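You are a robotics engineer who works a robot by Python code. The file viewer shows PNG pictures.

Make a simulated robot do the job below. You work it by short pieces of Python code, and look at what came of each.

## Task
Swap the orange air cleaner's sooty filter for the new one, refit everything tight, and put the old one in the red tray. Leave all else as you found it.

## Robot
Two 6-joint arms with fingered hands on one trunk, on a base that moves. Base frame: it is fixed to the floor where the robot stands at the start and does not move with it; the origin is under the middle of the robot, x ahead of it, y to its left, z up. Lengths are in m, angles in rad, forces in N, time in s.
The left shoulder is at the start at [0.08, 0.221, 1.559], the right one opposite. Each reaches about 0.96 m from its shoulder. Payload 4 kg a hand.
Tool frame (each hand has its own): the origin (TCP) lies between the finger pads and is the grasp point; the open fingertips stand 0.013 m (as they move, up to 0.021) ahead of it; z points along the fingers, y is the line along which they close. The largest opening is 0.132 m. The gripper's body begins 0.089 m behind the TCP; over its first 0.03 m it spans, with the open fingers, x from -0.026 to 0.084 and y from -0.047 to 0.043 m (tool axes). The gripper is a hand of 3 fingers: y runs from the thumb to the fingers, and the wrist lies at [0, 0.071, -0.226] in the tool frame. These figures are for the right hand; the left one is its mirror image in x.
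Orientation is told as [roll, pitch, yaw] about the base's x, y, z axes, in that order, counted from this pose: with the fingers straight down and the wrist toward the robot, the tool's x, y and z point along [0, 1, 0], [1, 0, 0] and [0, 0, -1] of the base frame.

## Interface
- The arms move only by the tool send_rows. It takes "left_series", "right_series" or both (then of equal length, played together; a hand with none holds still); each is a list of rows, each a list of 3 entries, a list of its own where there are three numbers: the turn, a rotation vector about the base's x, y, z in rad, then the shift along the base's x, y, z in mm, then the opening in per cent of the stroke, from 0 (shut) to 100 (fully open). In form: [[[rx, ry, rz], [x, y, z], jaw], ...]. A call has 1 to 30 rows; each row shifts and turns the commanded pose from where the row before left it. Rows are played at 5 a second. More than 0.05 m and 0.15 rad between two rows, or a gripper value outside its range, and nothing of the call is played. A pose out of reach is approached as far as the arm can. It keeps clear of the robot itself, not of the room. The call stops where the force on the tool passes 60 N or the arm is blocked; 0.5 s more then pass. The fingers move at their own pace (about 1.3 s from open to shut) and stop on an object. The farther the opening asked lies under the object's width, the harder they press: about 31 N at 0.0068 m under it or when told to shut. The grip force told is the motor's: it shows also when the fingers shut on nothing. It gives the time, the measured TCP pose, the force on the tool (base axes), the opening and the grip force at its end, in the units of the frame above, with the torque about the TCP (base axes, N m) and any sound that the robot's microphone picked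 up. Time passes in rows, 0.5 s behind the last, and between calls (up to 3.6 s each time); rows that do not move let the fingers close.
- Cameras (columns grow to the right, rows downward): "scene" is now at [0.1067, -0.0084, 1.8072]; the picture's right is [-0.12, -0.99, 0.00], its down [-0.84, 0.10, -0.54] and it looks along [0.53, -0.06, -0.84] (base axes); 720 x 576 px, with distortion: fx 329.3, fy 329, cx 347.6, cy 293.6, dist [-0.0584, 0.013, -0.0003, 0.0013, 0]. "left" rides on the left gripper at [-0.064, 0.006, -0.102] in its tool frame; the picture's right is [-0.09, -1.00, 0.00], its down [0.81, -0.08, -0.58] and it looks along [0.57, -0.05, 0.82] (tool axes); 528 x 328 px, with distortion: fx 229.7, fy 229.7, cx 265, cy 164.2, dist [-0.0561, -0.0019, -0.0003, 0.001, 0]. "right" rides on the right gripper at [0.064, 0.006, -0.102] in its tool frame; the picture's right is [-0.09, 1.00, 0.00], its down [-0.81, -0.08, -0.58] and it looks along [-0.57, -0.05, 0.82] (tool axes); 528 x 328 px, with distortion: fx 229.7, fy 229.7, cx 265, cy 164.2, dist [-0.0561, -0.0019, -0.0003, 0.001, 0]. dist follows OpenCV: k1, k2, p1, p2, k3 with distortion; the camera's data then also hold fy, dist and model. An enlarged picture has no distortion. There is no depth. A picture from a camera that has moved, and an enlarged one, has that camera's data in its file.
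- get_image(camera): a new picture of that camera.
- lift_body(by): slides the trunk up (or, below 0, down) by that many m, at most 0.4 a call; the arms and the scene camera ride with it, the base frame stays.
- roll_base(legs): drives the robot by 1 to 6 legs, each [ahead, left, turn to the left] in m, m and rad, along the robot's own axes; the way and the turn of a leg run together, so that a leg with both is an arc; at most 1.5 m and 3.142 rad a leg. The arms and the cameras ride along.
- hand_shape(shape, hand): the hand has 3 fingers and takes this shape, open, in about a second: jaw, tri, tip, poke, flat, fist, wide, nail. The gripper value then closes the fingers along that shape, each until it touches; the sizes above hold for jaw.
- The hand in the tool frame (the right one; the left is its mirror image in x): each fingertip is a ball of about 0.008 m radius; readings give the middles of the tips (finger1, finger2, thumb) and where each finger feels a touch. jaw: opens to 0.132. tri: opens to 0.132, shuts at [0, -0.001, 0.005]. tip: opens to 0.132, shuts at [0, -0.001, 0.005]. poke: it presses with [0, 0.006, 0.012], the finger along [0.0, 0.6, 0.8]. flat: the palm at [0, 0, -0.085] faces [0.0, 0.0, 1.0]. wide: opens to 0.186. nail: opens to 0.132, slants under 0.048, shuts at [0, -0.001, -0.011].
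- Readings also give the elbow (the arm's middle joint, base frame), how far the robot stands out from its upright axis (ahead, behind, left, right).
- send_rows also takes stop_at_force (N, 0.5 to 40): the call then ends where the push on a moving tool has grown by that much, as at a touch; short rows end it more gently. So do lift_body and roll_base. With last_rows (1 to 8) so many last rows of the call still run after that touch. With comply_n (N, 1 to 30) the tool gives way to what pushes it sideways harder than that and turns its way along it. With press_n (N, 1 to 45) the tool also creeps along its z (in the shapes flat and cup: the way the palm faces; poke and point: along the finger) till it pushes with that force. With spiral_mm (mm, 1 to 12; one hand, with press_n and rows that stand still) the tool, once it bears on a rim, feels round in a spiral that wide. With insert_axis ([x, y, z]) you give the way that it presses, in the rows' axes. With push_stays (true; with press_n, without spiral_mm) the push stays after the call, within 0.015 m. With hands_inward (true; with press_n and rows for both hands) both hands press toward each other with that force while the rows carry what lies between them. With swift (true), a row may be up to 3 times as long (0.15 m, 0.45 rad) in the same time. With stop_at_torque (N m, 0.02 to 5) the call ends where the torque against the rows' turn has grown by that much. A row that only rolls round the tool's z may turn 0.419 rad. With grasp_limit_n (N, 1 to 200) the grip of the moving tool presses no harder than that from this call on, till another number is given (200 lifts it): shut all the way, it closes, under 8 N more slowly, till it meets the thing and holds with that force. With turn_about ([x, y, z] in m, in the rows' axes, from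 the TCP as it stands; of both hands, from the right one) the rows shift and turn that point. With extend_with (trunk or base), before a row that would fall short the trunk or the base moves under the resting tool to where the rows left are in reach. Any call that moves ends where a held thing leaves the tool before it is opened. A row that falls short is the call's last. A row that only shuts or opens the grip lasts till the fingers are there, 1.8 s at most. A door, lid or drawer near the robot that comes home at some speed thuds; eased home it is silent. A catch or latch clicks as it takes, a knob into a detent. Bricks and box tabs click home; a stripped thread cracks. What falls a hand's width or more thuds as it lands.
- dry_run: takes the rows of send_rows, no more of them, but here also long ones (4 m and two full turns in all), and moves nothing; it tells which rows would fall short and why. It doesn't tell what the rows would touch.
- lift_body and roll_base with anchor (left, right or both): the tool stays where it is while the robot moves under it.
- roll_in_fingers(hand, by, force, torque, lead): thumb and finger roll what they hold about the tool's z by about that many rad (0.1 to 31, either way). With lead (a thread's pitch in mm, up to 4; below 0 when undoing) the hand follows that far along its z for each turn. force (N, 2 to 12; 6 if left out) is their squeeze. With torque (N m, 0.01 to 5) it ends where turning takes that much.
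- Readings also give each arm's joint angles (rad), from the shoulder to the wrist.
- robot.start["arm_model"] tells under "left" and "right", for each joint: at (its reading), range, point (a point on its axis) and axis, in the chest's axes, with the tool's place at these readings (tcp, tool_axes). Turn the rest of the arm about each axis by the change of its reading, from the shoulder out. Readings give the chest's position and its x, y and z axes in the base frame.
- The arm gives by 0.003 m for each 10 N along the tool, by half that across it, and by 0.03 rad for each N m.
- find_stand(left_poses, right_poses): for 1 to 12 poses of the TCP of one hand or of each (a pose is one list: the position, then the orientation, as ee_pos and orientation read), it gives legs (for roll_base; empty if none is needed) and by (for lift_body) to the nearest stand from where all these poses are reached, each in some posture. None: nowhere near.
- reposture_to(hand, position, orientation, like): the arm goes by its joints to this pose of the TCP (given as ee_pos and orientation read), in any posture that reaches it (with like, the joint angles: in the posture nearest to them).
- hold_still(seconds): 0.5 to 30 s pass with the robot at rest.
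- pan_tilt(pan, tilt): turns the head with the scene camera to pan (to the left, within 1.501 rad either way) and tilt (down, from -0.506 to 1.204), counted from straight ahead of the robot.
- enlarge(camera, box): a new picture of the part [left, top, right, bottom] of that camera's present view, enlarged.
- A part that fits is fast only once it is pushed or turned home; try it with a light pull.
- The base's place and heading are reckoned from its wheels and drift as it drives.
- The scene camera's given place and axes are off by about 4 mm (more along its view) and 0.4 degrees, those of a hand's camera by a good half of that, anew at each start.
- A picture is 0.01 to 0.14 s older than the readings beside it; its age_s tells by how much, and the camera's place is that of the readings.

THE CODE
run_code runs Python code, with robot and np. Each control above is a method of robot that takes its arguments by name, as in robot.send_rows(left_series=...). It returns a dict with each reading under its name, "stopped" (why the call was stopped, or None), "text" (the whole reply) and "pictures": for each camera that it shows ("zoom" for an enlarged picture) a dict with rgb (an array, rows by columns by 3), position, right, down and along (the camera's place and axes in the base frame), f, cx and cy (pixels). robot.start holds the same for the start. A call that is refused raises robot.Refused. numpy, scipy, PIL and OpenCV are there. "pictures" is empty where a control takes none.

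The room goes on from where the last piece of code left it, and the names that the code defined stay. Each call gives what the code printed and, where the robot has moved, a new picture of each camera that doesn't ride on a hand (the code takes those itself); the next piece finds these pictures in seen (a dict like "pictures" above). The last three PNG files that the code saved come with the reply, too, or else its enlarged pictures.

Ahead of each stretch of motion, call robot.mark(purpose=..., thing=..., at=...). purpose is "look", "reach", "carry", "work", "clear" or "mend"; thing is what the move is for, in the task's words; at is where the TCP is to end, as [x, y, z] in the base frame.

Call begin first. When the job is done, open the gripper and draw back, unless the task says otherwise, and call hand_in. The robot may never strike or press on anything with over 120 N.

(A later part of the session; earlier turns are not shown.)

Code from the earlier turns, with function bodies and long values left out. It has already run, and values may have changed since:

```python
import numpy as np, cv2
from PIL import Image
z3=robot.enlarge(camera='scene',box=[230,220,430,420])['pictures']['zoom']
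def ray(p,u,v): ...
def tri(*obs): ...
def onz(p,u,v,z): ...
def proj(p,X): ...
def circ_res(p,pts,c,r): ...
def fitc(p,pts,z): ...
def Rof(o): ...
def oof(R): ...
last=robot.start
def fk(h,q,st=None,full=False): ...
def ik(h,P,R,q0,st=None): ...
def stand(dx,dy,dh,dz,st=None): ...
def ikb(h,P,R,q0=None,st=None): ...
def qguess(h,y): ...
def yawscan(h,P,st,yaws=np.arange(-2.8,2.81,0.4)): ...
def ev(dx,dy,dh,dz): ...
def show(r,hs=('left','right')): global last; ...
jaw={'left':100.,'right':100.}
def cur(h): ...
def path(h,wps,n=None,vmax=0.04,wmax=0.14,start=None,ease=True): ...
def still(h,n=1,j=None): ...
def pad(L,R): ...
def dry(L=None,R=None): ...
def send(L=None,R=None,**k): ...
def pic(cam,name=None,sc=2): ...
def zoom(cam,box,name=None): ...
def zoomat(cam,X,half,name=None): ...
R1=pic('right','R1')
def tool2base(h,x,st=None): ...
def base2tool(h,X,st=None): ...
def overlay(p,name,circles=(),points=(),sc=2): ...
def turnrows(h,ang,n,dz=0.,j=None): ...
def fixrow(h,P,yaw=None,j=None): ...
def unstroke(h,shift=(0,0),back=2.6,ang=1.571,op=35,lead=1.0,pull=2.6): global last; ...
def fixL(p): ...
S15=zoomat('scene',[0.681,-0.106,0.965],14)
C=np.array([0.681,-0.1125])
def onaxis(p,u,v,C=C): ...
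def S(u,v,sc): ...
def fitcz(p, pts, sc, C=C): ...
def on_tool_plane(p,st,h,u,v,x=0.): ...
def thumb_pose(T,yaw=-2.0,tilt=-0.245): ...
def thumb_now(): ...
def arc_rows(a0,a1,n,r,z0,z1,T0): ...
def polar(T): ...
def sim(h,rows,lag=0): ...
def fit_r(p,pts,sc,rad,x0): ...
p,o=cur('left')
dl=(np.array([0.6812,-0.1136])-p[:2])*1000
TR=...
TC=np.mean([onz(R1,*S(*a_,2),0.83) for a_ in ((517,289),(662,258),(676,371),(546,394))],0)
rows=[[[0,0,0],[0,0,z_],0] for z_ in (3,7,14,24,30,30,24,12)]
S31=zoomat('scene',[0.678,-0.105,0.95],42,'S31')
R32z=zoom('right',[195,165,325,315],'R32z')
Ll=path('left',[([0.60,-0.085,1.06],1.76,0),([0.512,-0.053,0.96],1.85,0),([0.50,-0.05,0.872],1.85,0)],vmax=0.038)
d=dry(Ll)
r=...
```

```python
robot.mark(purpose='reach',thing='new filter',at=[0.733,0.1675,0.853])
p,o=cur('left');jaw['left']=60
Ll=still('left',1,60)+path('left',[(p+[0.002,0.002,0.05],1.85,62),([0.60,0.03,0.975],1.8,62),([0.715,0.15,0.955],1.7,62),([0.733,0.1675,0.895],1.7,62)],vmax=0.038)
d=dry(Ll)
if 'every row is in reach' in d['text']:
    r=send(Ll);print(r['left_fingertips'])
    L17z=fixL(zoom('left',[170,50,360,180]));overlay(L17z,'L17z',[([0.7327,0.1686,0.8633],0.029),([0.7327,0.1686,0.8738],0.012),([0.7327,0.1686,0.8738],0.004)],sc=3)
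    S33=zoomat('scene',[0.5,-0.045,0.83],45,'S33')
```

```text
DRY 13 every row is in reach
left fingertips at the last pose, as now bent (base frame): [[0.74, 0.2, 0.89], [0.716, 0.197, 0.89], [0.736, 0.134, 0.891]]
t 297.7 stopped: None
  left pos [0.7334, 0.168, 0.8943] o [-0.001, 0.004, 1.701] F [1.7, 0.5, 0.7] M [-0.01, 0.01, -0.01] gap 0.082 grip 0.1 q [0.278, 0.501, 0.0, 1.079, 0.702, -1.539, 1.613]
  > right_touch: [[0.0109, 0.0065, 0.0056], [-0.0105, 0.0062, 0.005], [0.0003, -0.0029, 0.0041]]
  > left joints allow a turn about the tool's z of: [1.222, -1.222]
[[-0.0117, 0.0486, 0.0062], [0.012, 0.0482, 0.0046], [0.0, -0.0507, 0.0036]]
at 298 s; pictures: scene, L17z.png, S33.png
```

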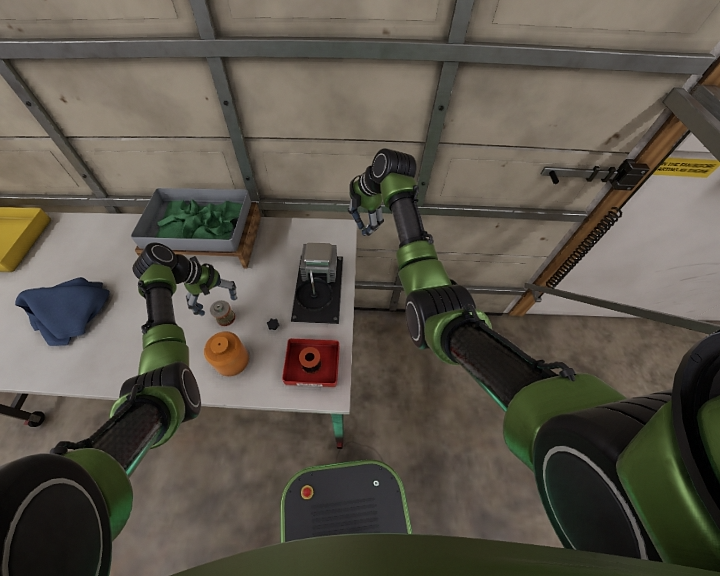

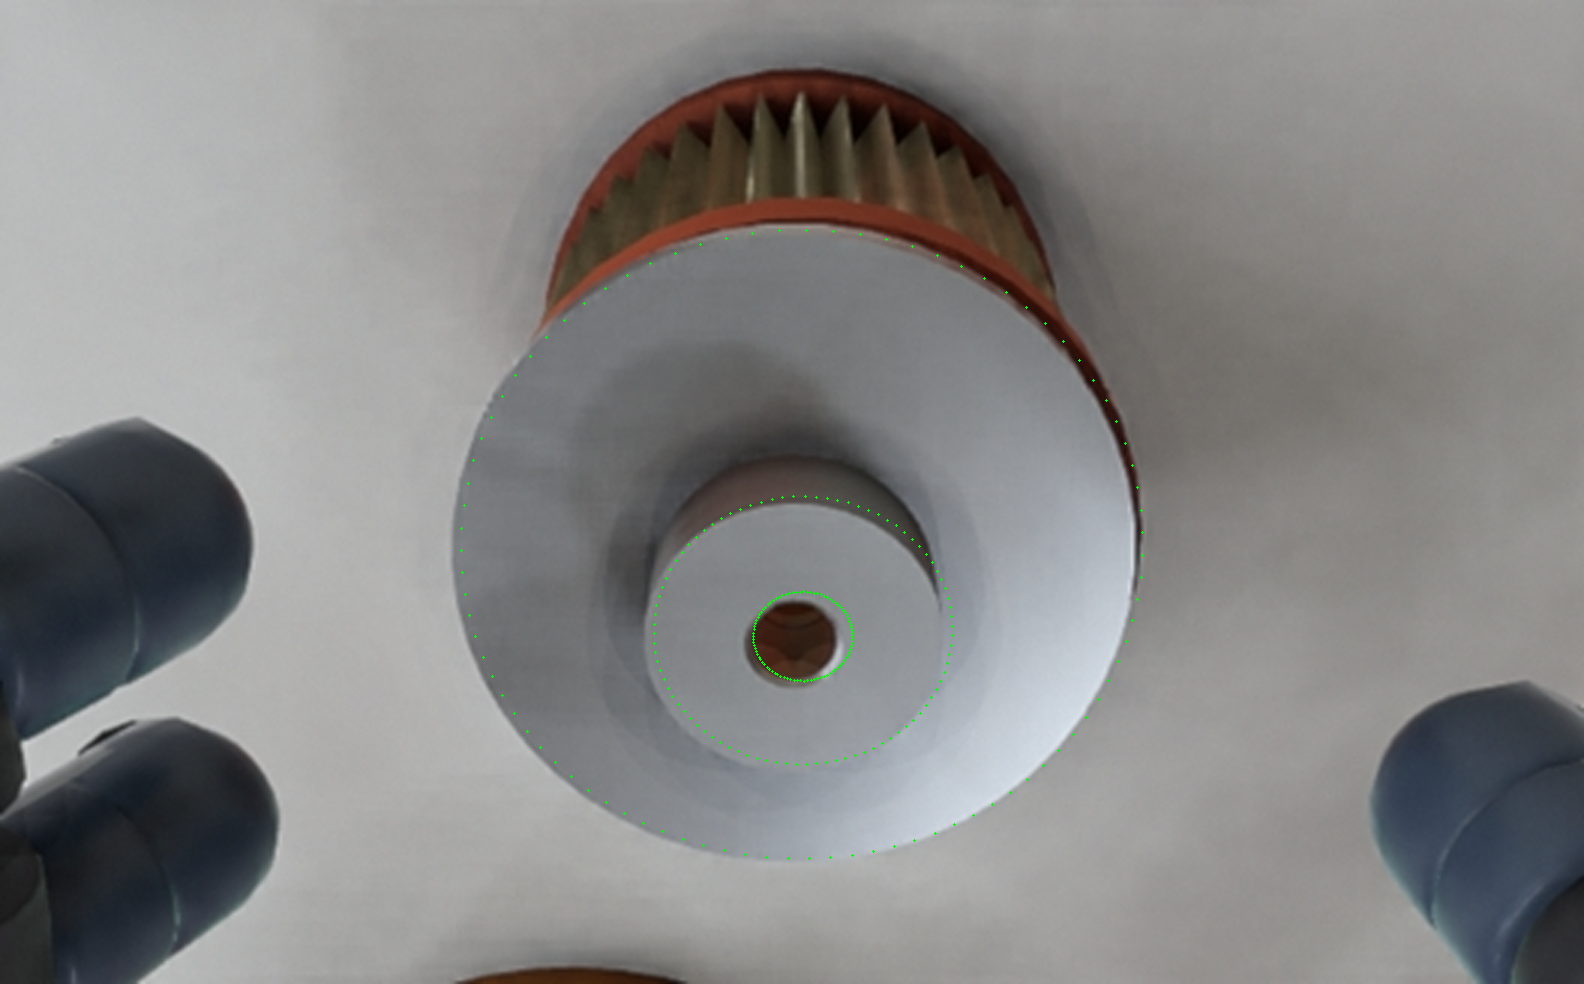

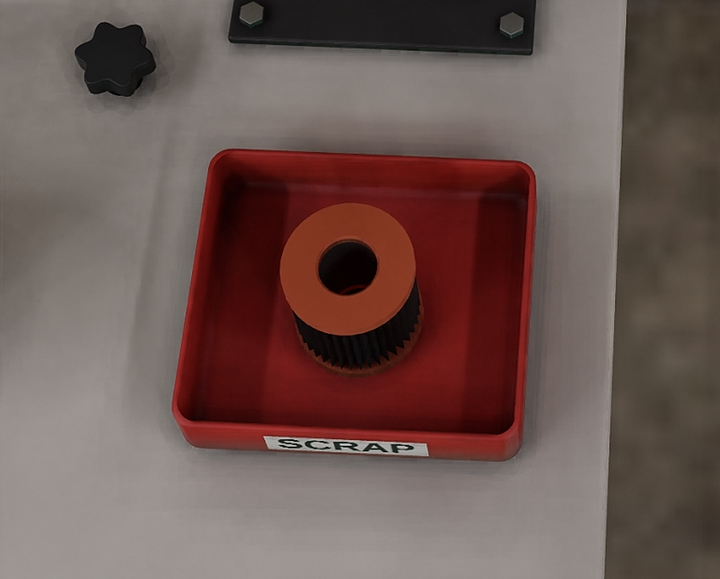

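```python
Ll=path('left',[([0.7328,0.1676,0.8528],1.7,56)],n=4)
r=send(Ll);print(base2tool('left',[0.7327,0.1686,0.8613]))
p,o=cur('left');dl=(np.array([0.7328,0.1676])-p[:2])*1000
r=send([[[0,0,0],[dl[0]*0.7,dl[1]*0.7,0],50]]+still('left',3,0),grasp_limit_n=10);print(r['left_fingertips'],r.get('left_mean force'))
NEW_GRIP=dict(last)
L18z=fixL(zoom('left',[170,80,360,220]));overlay(L18z,'L18z',[],sc=3)
S34=zoomat('scene',[0.73,0.175,0.85],24,'S34')
```

```text
t 298.9 stopped: None
  left pos [0.7323, 0.164, 0.8545] o [0.0, -0.004, 1.699] F [0.2, 1.0, 0.7] M [0.01, -0.01, -0.02] gap 0.0735 grip 0.1 q [0.271, 0.527, 0.0, 0.916, 0.702, -1.433, 1.532]
  > right_touch: [[0.0098, 0.0072, 0.0047], [-0.0103, 0.0056, 0.0048], [0.0003, -0.0032, 0.0036]]
  > left joints allow a turn about the tool's z of: [0.698, -1.222]
[[-0.001   0.0045 -0.0068]]
t 301.0 stopped: None
  left pos [0.7328, 0.1673, 0.8537] o [0.0, -0.004, 1.699] F [-1.1, 0.4, -0.2] M [0.01, 0.0, 0.02] gap 0.0488 grip 9.9 q [0.276, 0.529, 0.0, 0.911, 0.702, -1.433, 1.525]
  > left_touch: [[-0.0097, 0.0277, 0.0054], [0.0093, 0.0267, 0.005], [0.0001, -0.026, 0.0033]]
  > right_touch: [[0.0111, 0.007, 0.0053], [-0.0107, 0.0059, 0.005], [0.0003, -0.0038, 0.0042]]
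  > left joints allow a turn about the tool's z of: [0.698, -1.222]
[[-0.0119, 0.0329, 0.0051], [0.0123, 0.0323, 0.0049], [0.0003, -0.0325, 0.0044]] [0.04, -0.18, 0.25]
at 301 s; pictures: scene, L18z.png, S34.png
```

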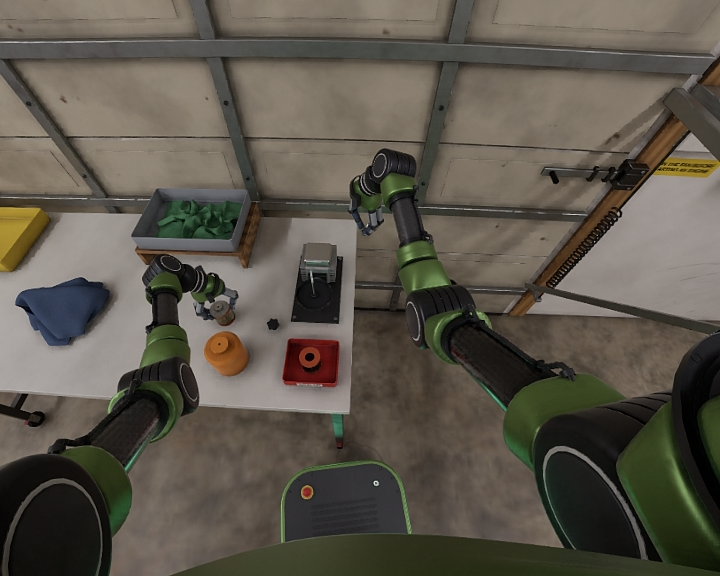

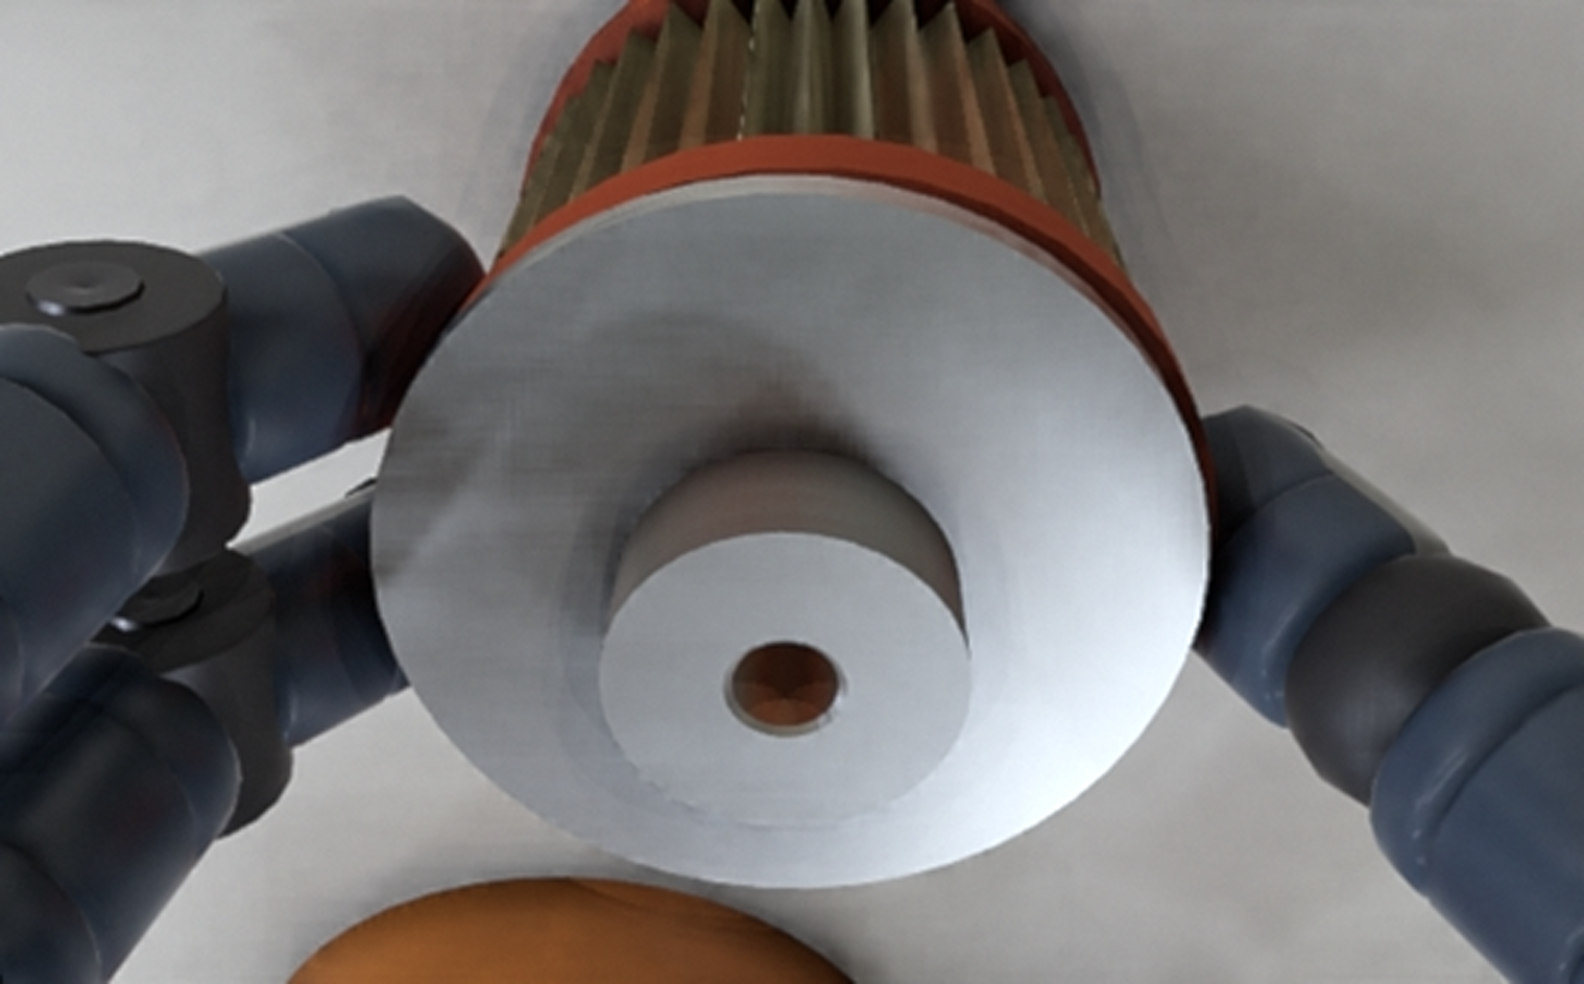

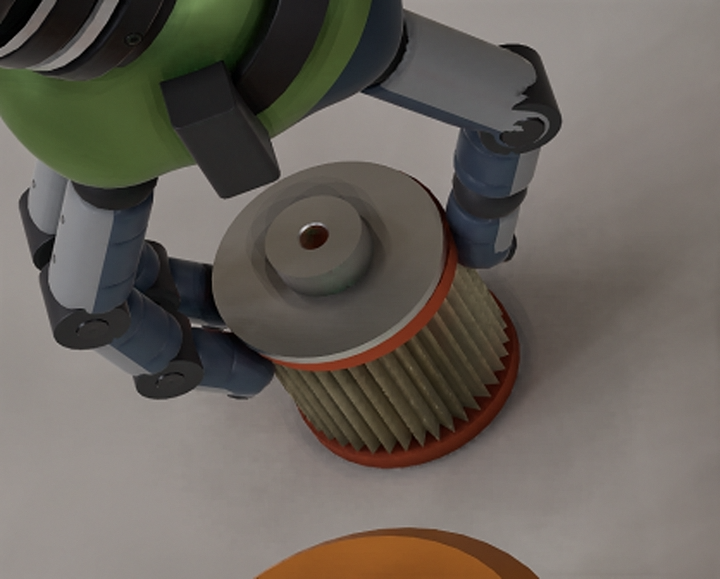

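```python
robot.mark(purpose='carry',thing='new filter',at=[0.681,-0.1135,0.928])
p,o=cur('left')
Ll=path('left',[(p+[-0.002,-0.003,0.05],1.7,0),([0.71,0.06,1.03],1.7,0),([0.685,-0.085,1.078],1.7,0),([0.681,-0.1137,1.068],1.7,0)],vmax=0.026)
Ll=[[[0,0,0],[0,0,4],0]]+Ll;Ll[3][1][2]-=4
d=dry(Ll)
if 'every row is in reach' in d['text']:
    r=send(Ll+still('left',1));print(r['left_fingertips'])
    L19z=fixL(zoom('left',[170,80,360,220]));overlay(L19z,'L19z',[],sc=3)
    S35=zoomat('scene',[0.678,-0.105,0.99],42,'S35')
    R33z=zoom('right',[195,165,325,328],'R33z')
```

```text
DRY 17 every row is in reach
left fingertips at the last pose, as now bent (base frame): [[0.688, -0.078, 1.063], [0.664, -0.082, 1.063], [0.684, -0.144, 1.064]]
t 305.3 stopped: None
  left pos [0.6805, -0.1126, 1.0673] o [-0.003, -0.001, 1.7] F [-1.3, -0.4, -0.7] M [0.01, -0.03, 0.03] gap 0.0488 grip 9.6 q [-0.241, 0.567, 0.0, 1.478, 0.571, -1.607, 2.292]
  > left_touch: [[-0.01, 0.0279, 0.0051], [0.0088, 0.0276, 0.0047], [0.0008, -0.0261, 0.003]]
  > right_touch: [[0.0116, 0.0068, 0.0049], [-0.01, 0.0058, 0.0049], [0.0004, -0.0043, 0.0038]]
  > left joints allow a turn about the tool's z of: [0.698, -0.698]
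[[-0.0119, 0.0329, 0.0051], [0.0123, 0.0323, 0.0049], [0.0003, -0.0325, 0.0044]]
at 305 s; pictures: scene, L19z.png, S35.png, R33z.png
```

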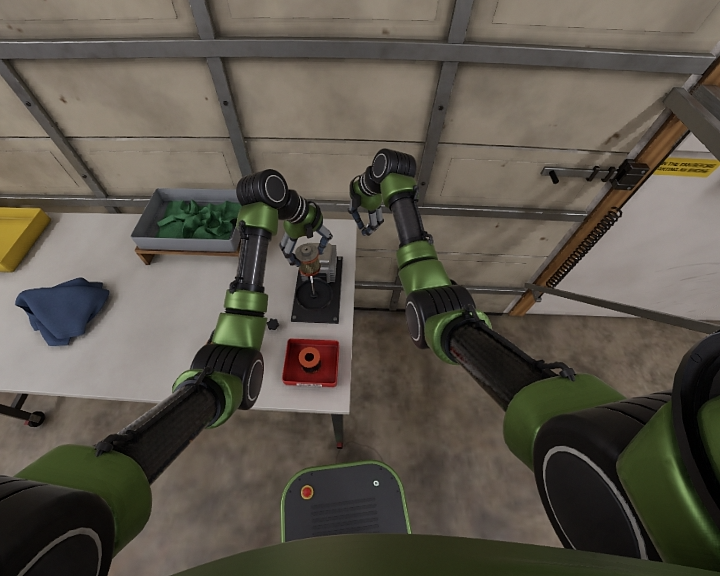

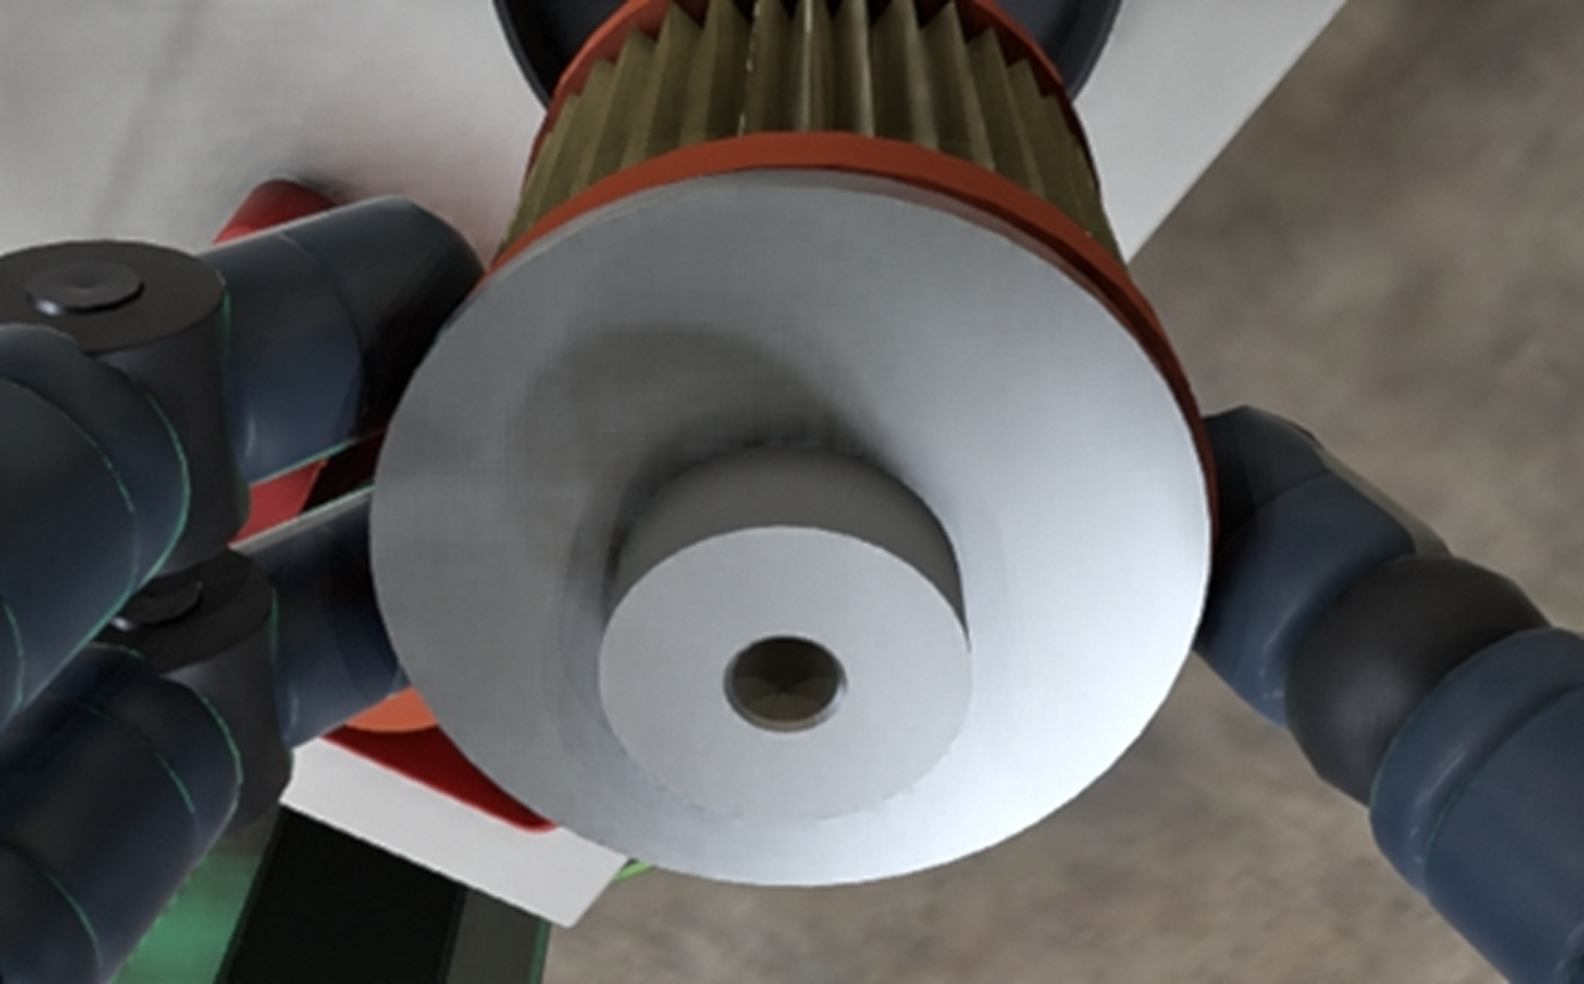

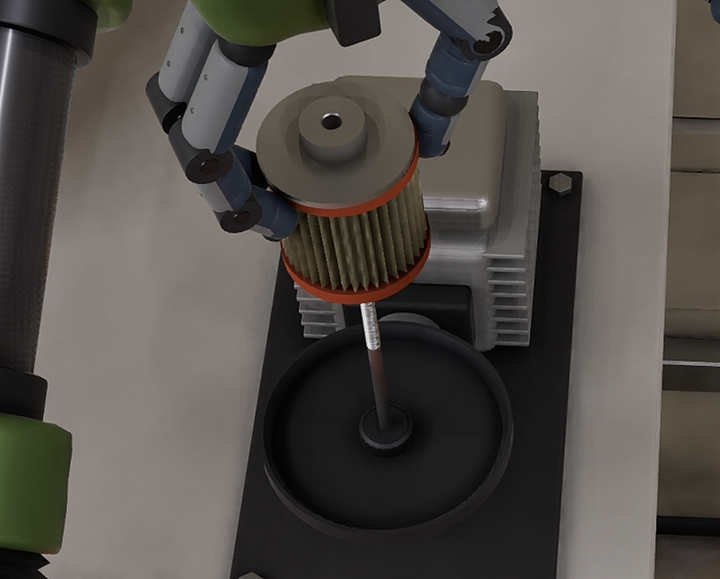

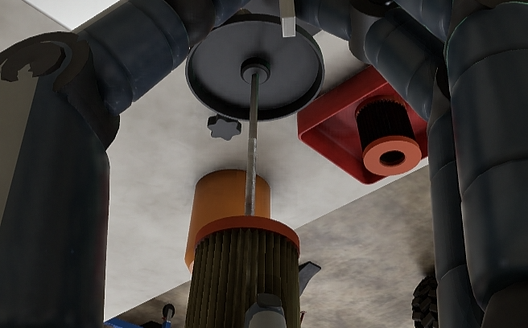

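```python
dsk3=[(371,520),(395,405),(470,305),(600,222),(790,186),(960,218),(1080,292),(1170,400),(1211,540),(1185,665),(1090,785),(950,862),(800,886),(650,862),(520,797),(410,685)]
p,o=cur('left')
D3,e=fit_r(L19z,dsk3,3,0.029,p+[0,0,0.01]);print(D3,e,base2tool('left',D3))
H3=onz(L19z,*S(785,683,3),D3[2]+0.0105);HT=base2tool('left',H3)[0];print(H3,HT)
dl=np.r_[C+[0.0002,-0.0003]-(H3[:2]+D3[:2])/2,0.998-p[2]];print(dl)
Ll=path('left',[(p+dl,o,0)],n=7)
r=send(Ll+still('left',1))
S36=zoomat('scene',[0.678,-0.105,0.955],34);Image.fromarray(S36['rgb']).resize((1440,1158),Image.LANCZOS).save('S36.png')
R34z=zoom('right',[195,175,325,320]);Image.fromarray(R34z['rgb']).resize((1584,984),Image.LANCZOS).save('R34z.png')
```

```text
[ 0.6814 -0.1108  1.0776] 0.0005052857376362067 [[-0.0012  0.0016 -0.0103]]
[ 0.6813 -0.1105  1.0881] [-0.0011  0.002  -0.0208]
[-0.0001 -0.0021 -0.0693]
t 307.1 stopped: None
  left pos [0.6816, -0.1139, 0.9989] o [-0.003, -0.001, 1.7] F [0.1, -0.9, -1.1] M [0.01, -0.03, 0.02] gap 0.0487 grip 9.9 q [-0.244, 0.517, 0.0, 1.356, 0.574, -1.461, 2.201]
  > left_touch: [[-0.0112, 0.0277, 0.0047], [0.0086, 0.0267, 0.0053], [-0.0005, -0.0257, 0.0028]]
  > right_touch: [[0.011, 0.0071, 0.0048], [-0.0101, 0.006, 0.0049], [0.0009, -0.004, 0.0035]]
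  > left joints allow a turn about the tool's z of: [1.047, -0.698]
at 307 s; pictures: scene, S36.png, R34z.png
```

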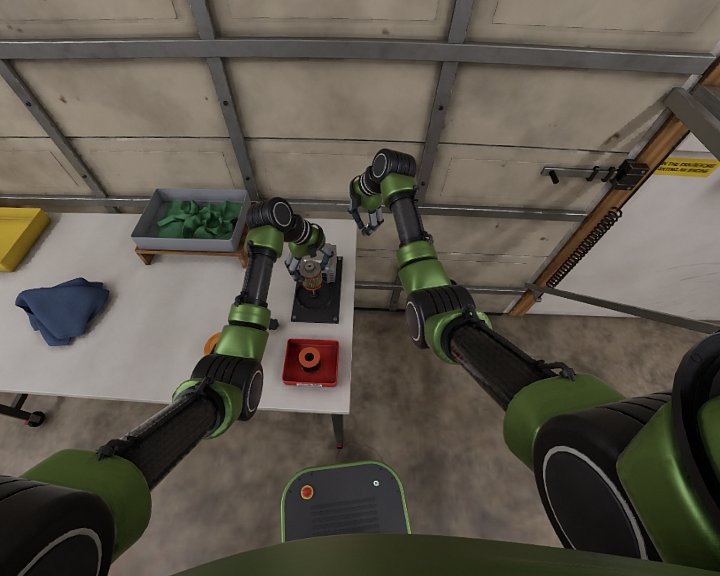

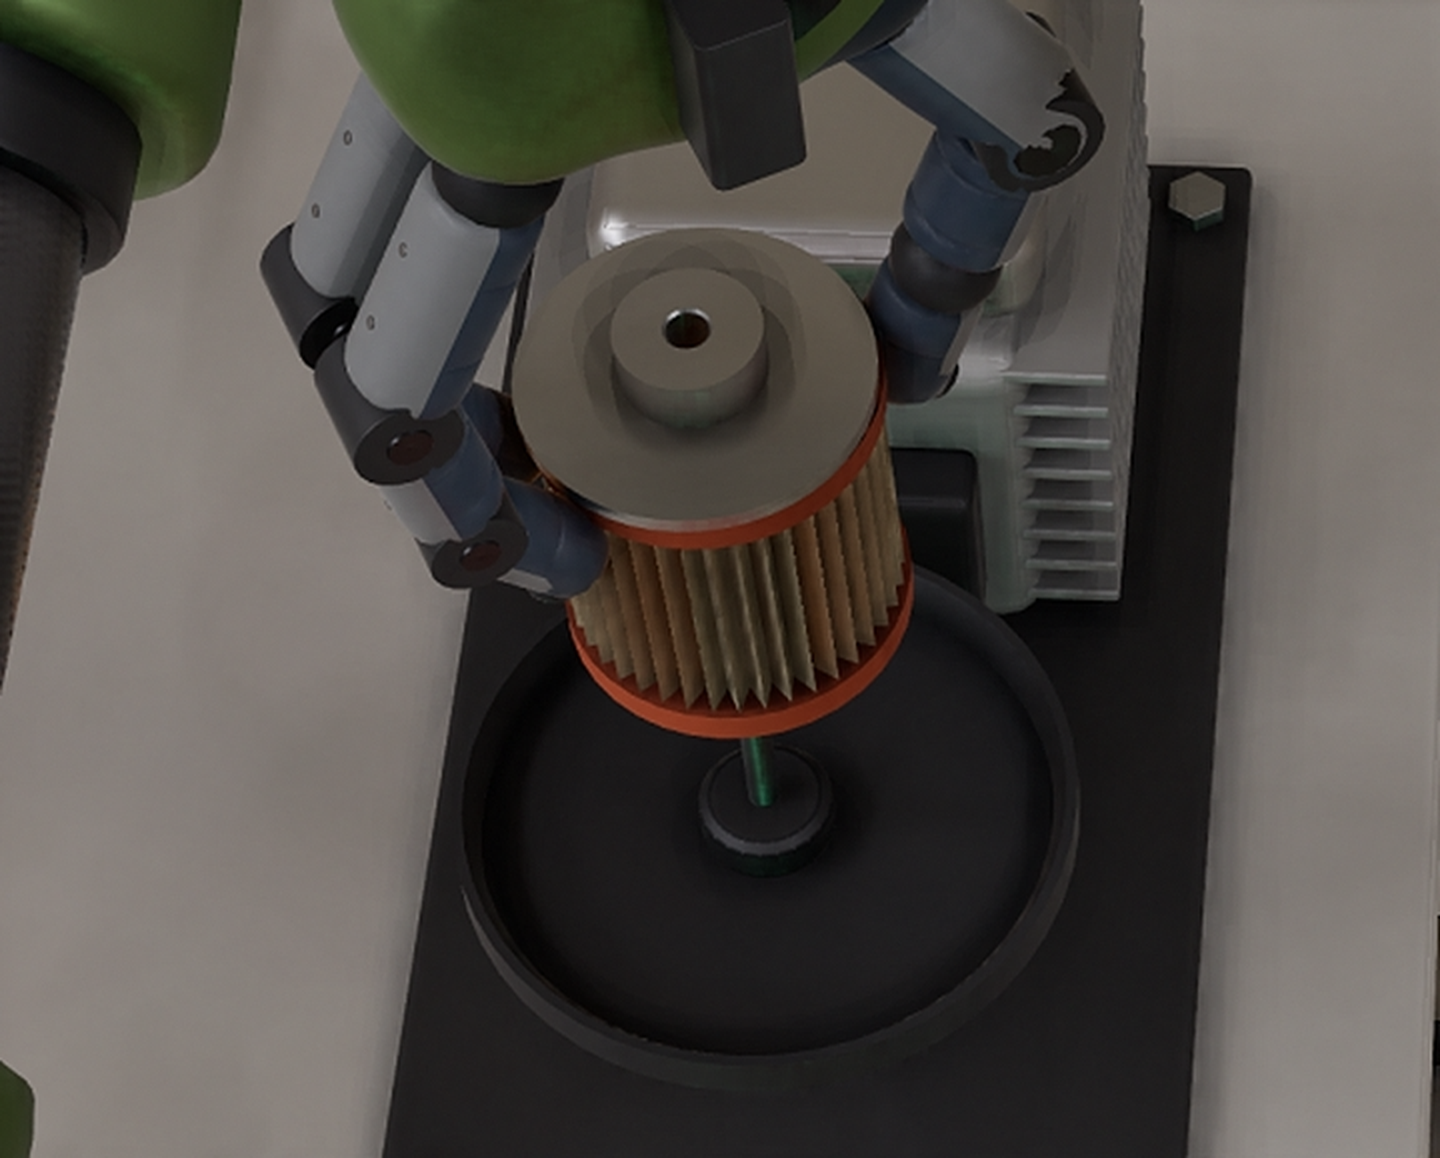

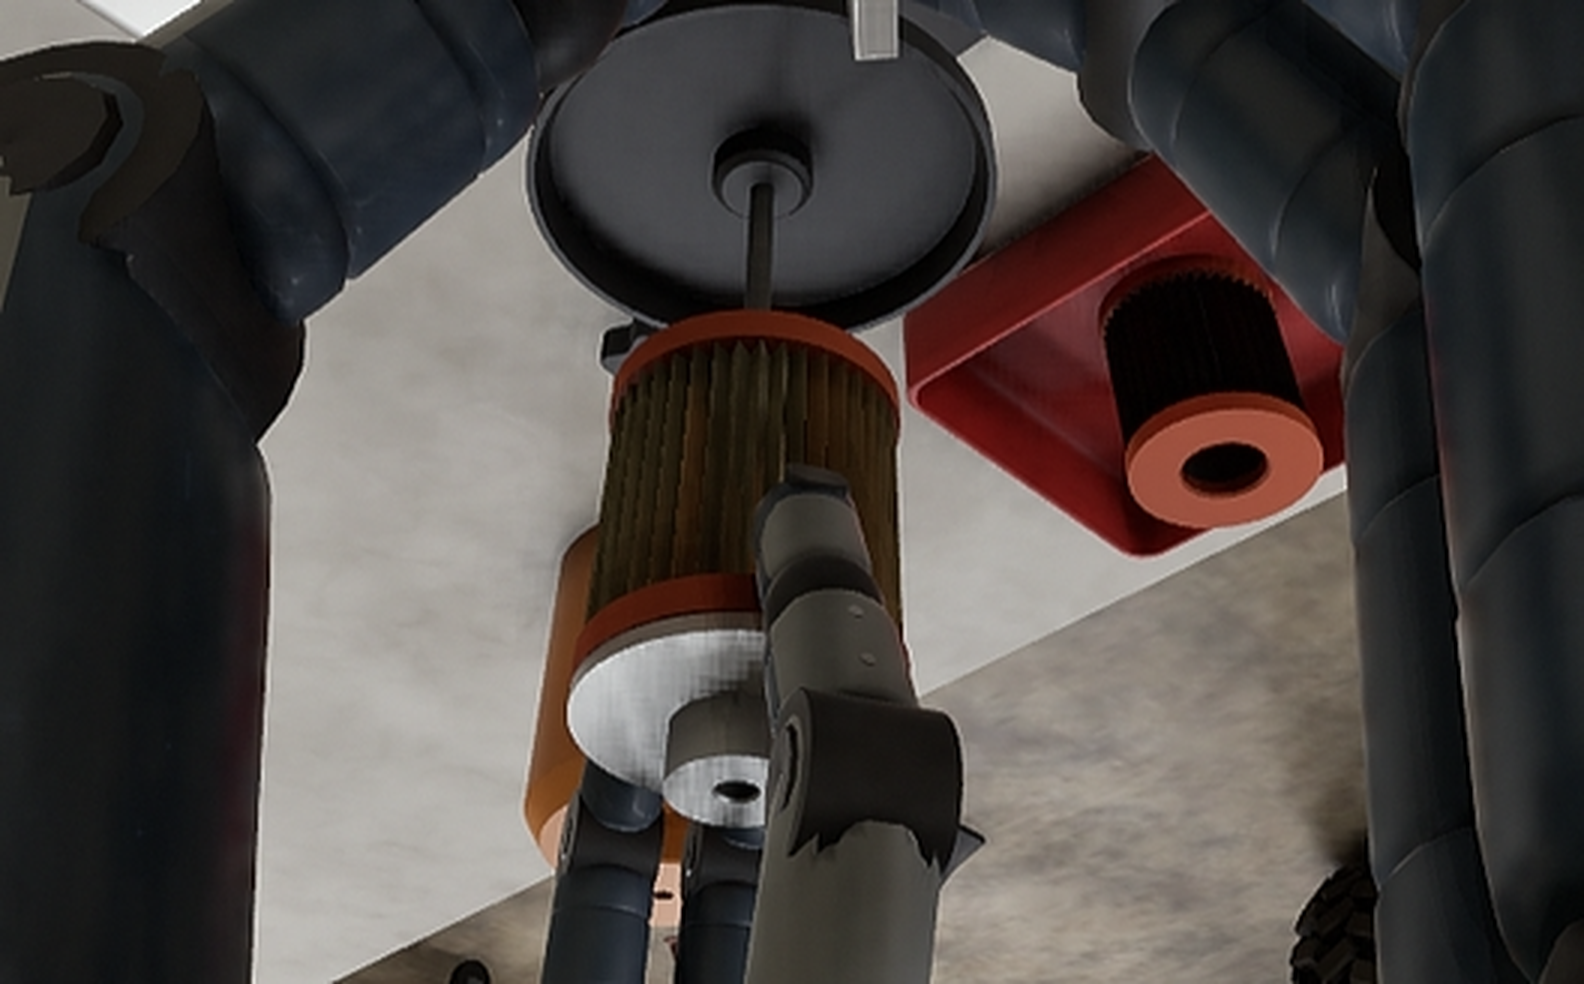

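```python
def lat(p,u,v):
    o=np.array(p['position']);e=(C-o[:2])/np.linalg.norm(C-o[:2]);n=np.array([-e[1],e[0]])
    X=onaxis(p,u,v);return round(float((X[:2]-C)@n*1000),2),round(float(X[2]),4),n.round(3)
print('R ref foot/tip',lat(R32z,254,78),lat(R32z,247.5,236))
print('R now foot/hole',lat(R34z,*S(762,187,3)),lat(R34z,*S(736,790,3)),'filter bottom',lat(R34z,*S(755,410,3)))
print('S ref foot/top',lat(S31,371,372),lat(S31,352,240),'tip',lat(S15,*S(672,360,2)),lat(S15,*S(707,612,2)))
print('S now foot/hole',lat(S36,*S(763,797,2)),lat(S36,*S(687,329,2)),'filter bottom',lat(S36,*S(741,597,2)))
print('by pose',tool2base('left',HT))
```

```text
R ref foot/tip (-0.29, 0.8822, array([-0.922, -0.387])) (-0.01, 1.0013, array([-0.922, -0.387]))
R now foot/hole (-0.25, 0.8856, array([-0.922, -0.387])) (-0.14, 1.0219, array([-0.922, -0.387])) filter bottom (0.32, 0.9485, array([-0.922, -0.387]))
S ref foot/top (7.69, 0.8794, array([0.144, 0.99 ])) (6.8, 0.9788, array([0.144, 0.99 ])) tip (6.63, 0.9983, array([0.147, 0.989])) (7.05, 0.9573, array([0.147, 0.989]))
S now foot/hole (7.72, 0.8806, array([0.144, 0.99 ])) (7.82, 1.0181, array([0.144, 0.99 ])) filter bottom (6.03, 0.9431, array([0.144, 0.99 ]))
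by pose [[ 0.6824 -0.1118  1.0197]]
at 307 s; pictures: none, as the robot has not moved
```

```python
rows=[[[0,0,0],[0.3,-1.3,-2],0],[[0,0,0],[0,0,-2.5],0]]+[[[0,0,0],[0,0,-2.5],0]]*4
r=send(rows+still('left',1))
L20z=fixL(zoom('left',[170,80,360,220]));overlay(L20z,'L20z',[],sc=2)
S37=zoomat('scene',[0.678,-0.105,0.985],20,'S37')
R35z=zoom('right',[205,215,305,315],'R35z')
```

```text
t 308.8 stopped: None
  left pos [0.6814, -0.1148, 0.9827] o [-0.003, -0.001, 1.7] F [0.2, -0.9, -0.7] M [0.0, 0.02, 0.0] gap 0.0487 grip 10.1 q [-0.244, 0.511, 0.0, 1.319, 0.576, -1.426, 2.178]
  > left_touch: [[-0.0098, 0.0283, 0.0051], [0.0083, 0.0276, 0.0048], [0.0003, -0.0265, 0.0033]]
  > right_touch: [[0.0112, 0.0073, 0.005], [-0.0105, 0.0071, 0.0053], [0.0012, -0.0039, 0.0038]]
  > left joints allow a turn about the tool's z of: [1.222, -0.698]
at 309 s; pictures: scene, L20z.png, S37.png, R35z.png
```

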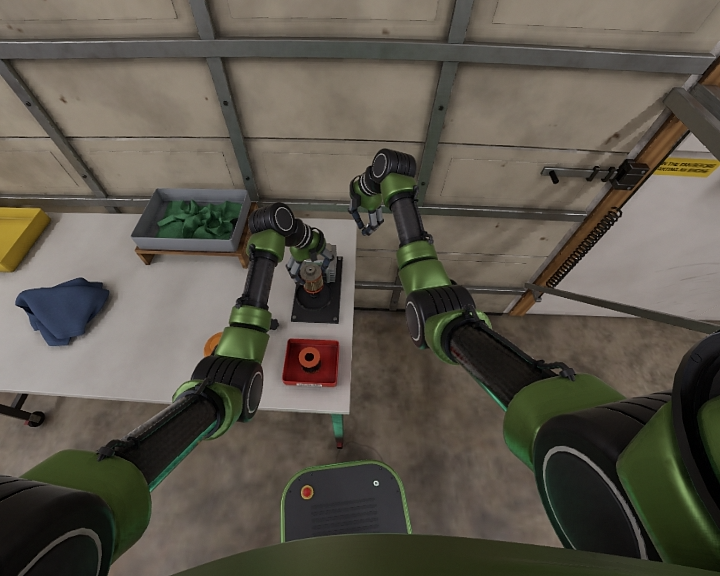

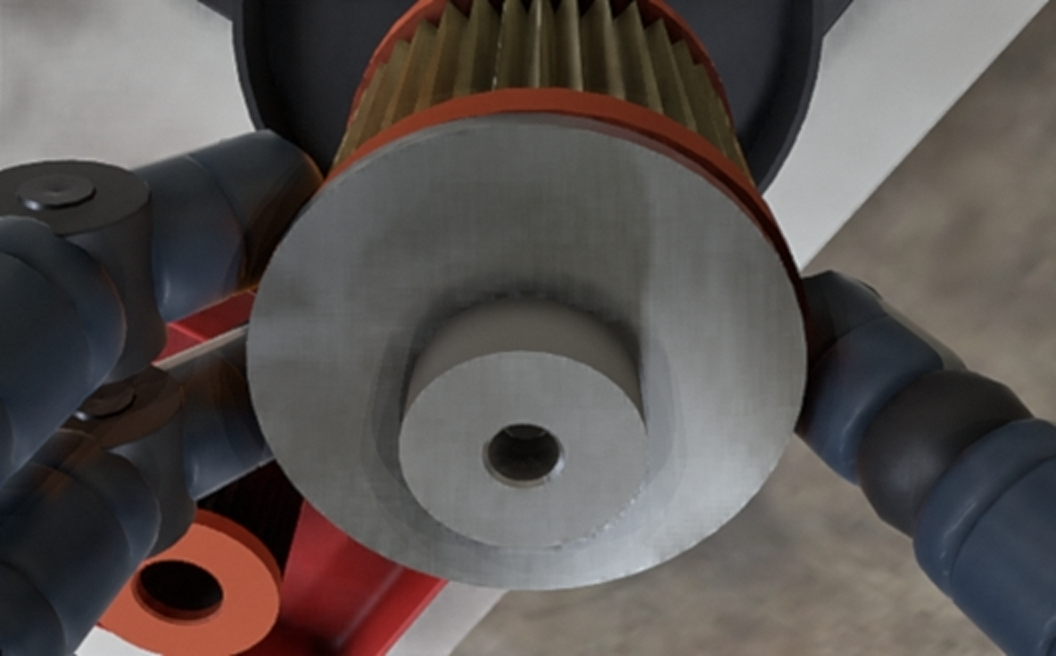

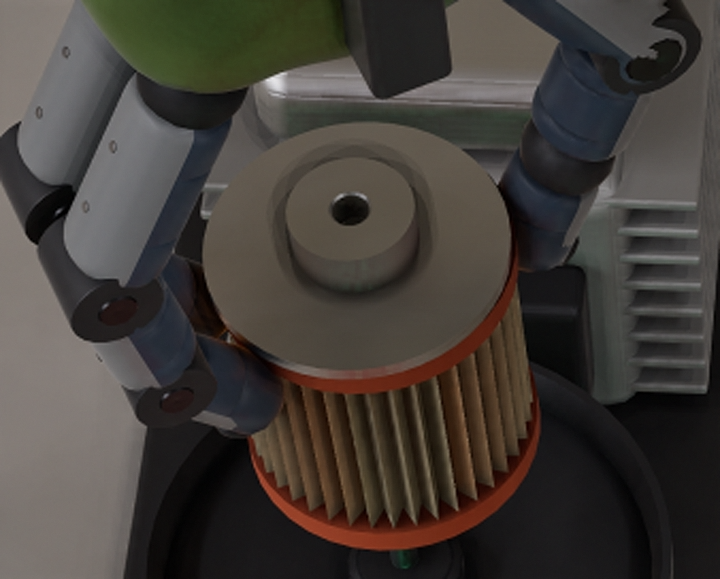

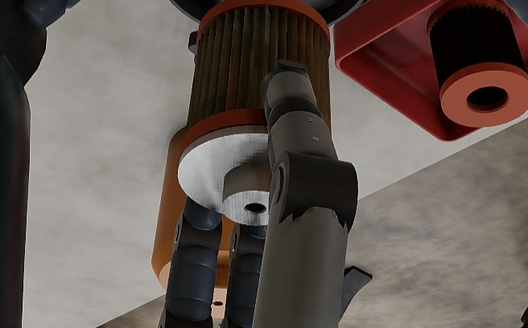

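```python
rows=[[[0,0,0],[0,0,-5],0],[[0,0,0],[-0.1,0.6,-8],0],[[0,0,0],[-0.2,0.6,-10],0],[[0,0,0],[-0.2,0.5,-10],0],[[0,0,0],[0,0,-7],0]]
r=send(rows)
r=send([[[0,0,0],[0,0,-2],0]]*10,stop_at_force=3.0)
L21z=fixL(zoom('left',[170,60,360,220]));overlay(L21z,'L21z',[],sc=2)
S38=zoomat('scene',[0.678,-0.105,0.93],30,'S38')
R36z=zoom('right',[195,165,315,290],'R36z')
```

```text
t 310.4 stopped: None
  left pos [0.6801, -0.1137, 0.9435] o [-0.003, -0.001, 1.7] F [0.1, 0.4, -2.1] M [-0.01, -0.01, 0.02] gap 0.0487 grip 9.6 q [-0.243, 0.497, 0.0, 1.223, 0.588, -1.335, 2.115]
  > left_touch: [[-0.0099, 0.0282, 0.004], [0.009, 0.027, 0.0048], [-0.0004, -0.0263, 0.0031]]
  > right_touch: [[0.0112, 0.0073, 0.0049], [-0.0103, 0.0061, 0.0052], [0.0013, -0.0039, 0.0042]]
  > left joints allow a turn about the tool's z of: [1.571, -0.698]
t 313.1 stopped: stopped in row 10 (left hand): the force on the tool changed by as much as was asked; the commanded pose now lies on the row's line, as far along as the tool got
  left pos [0.6801, -0.1142, 0.9273] o [-0.003, -0.003, 1.7] F [0.0, 0.4, -0.5] M [0.06, 0.04, -0.01] gap 0.0488 grip 9.7 q [-0.244, 0.494, 0.0, 1.185, 0.592, -1.3, 2.093]
  > left_touch: [[-0.0103, 0.0279, 0.0047], [0.0093, 0.025, 0.0049], [-0.0001, -0.0256, 0.0026]]
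  > right_touch: [[0.0105, 0.0075, 0.0047], [-0.0101, 0.006, 0.0044], [0.0007, -0.0042, 0.0036]]
  > left joints allow a turn about the tool's z of: [1.396, -0.698]
  > stopped in row 10 (left hand): the force on the tool changed by as much as was asked; the commanded pose now lies on the row's line, as far along as the tool got
at 313 s; pictures: scene, L21z.png, S38.png, R36z.png
```

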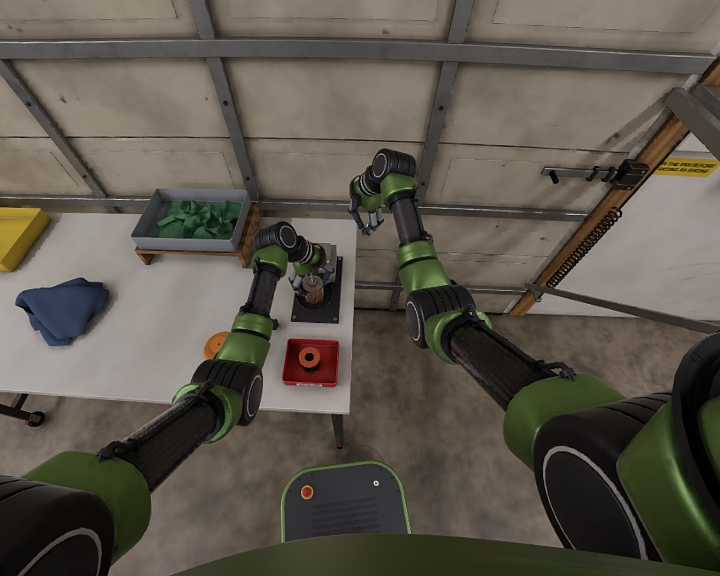

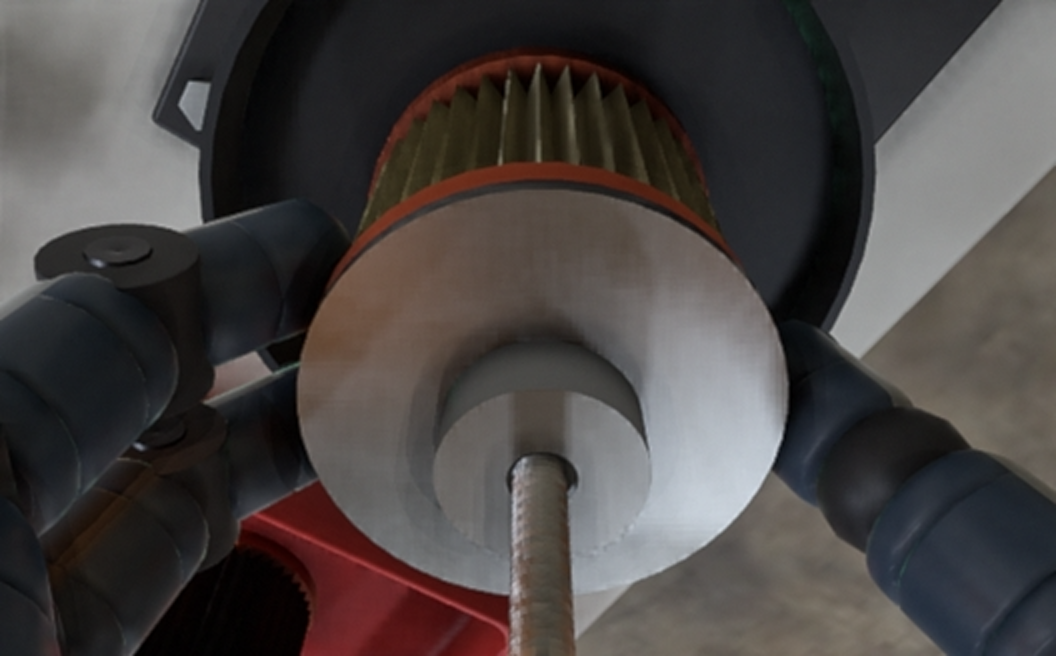

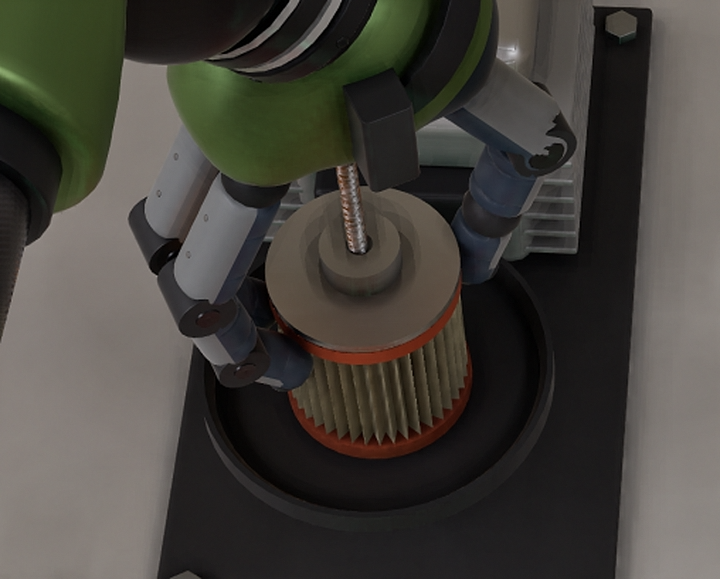

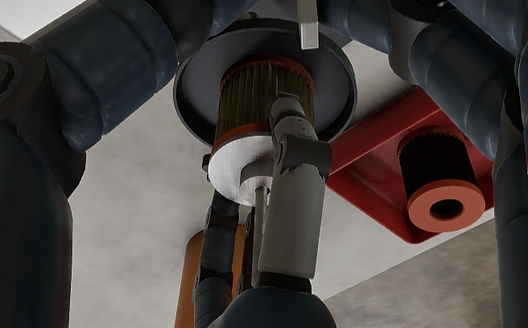

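```python
RN=zoom('right',[232,100,322,190]);Image.fromarray(RN['rgb']).resize((1584,984),Image.LANCZOS).save('RN.png')
p,o=cur('right');print(p,o,last['right_fingertips'])
SN=zoomat('scene',p+[0,0.006,0],16);Image.fromarray(SN['rgb']).save('SN.png')
```

```text
[ 0.7536 -0.2904  1.0375] [ 0.002 -0.005 -2.596] [[0.0125, 0.0124, 0.005], [-0.012, 0.0116, 0.005], [-0.0001, -0.0096, 0.0032]]
at 313 s; pictures: RN.png, SN.png
```

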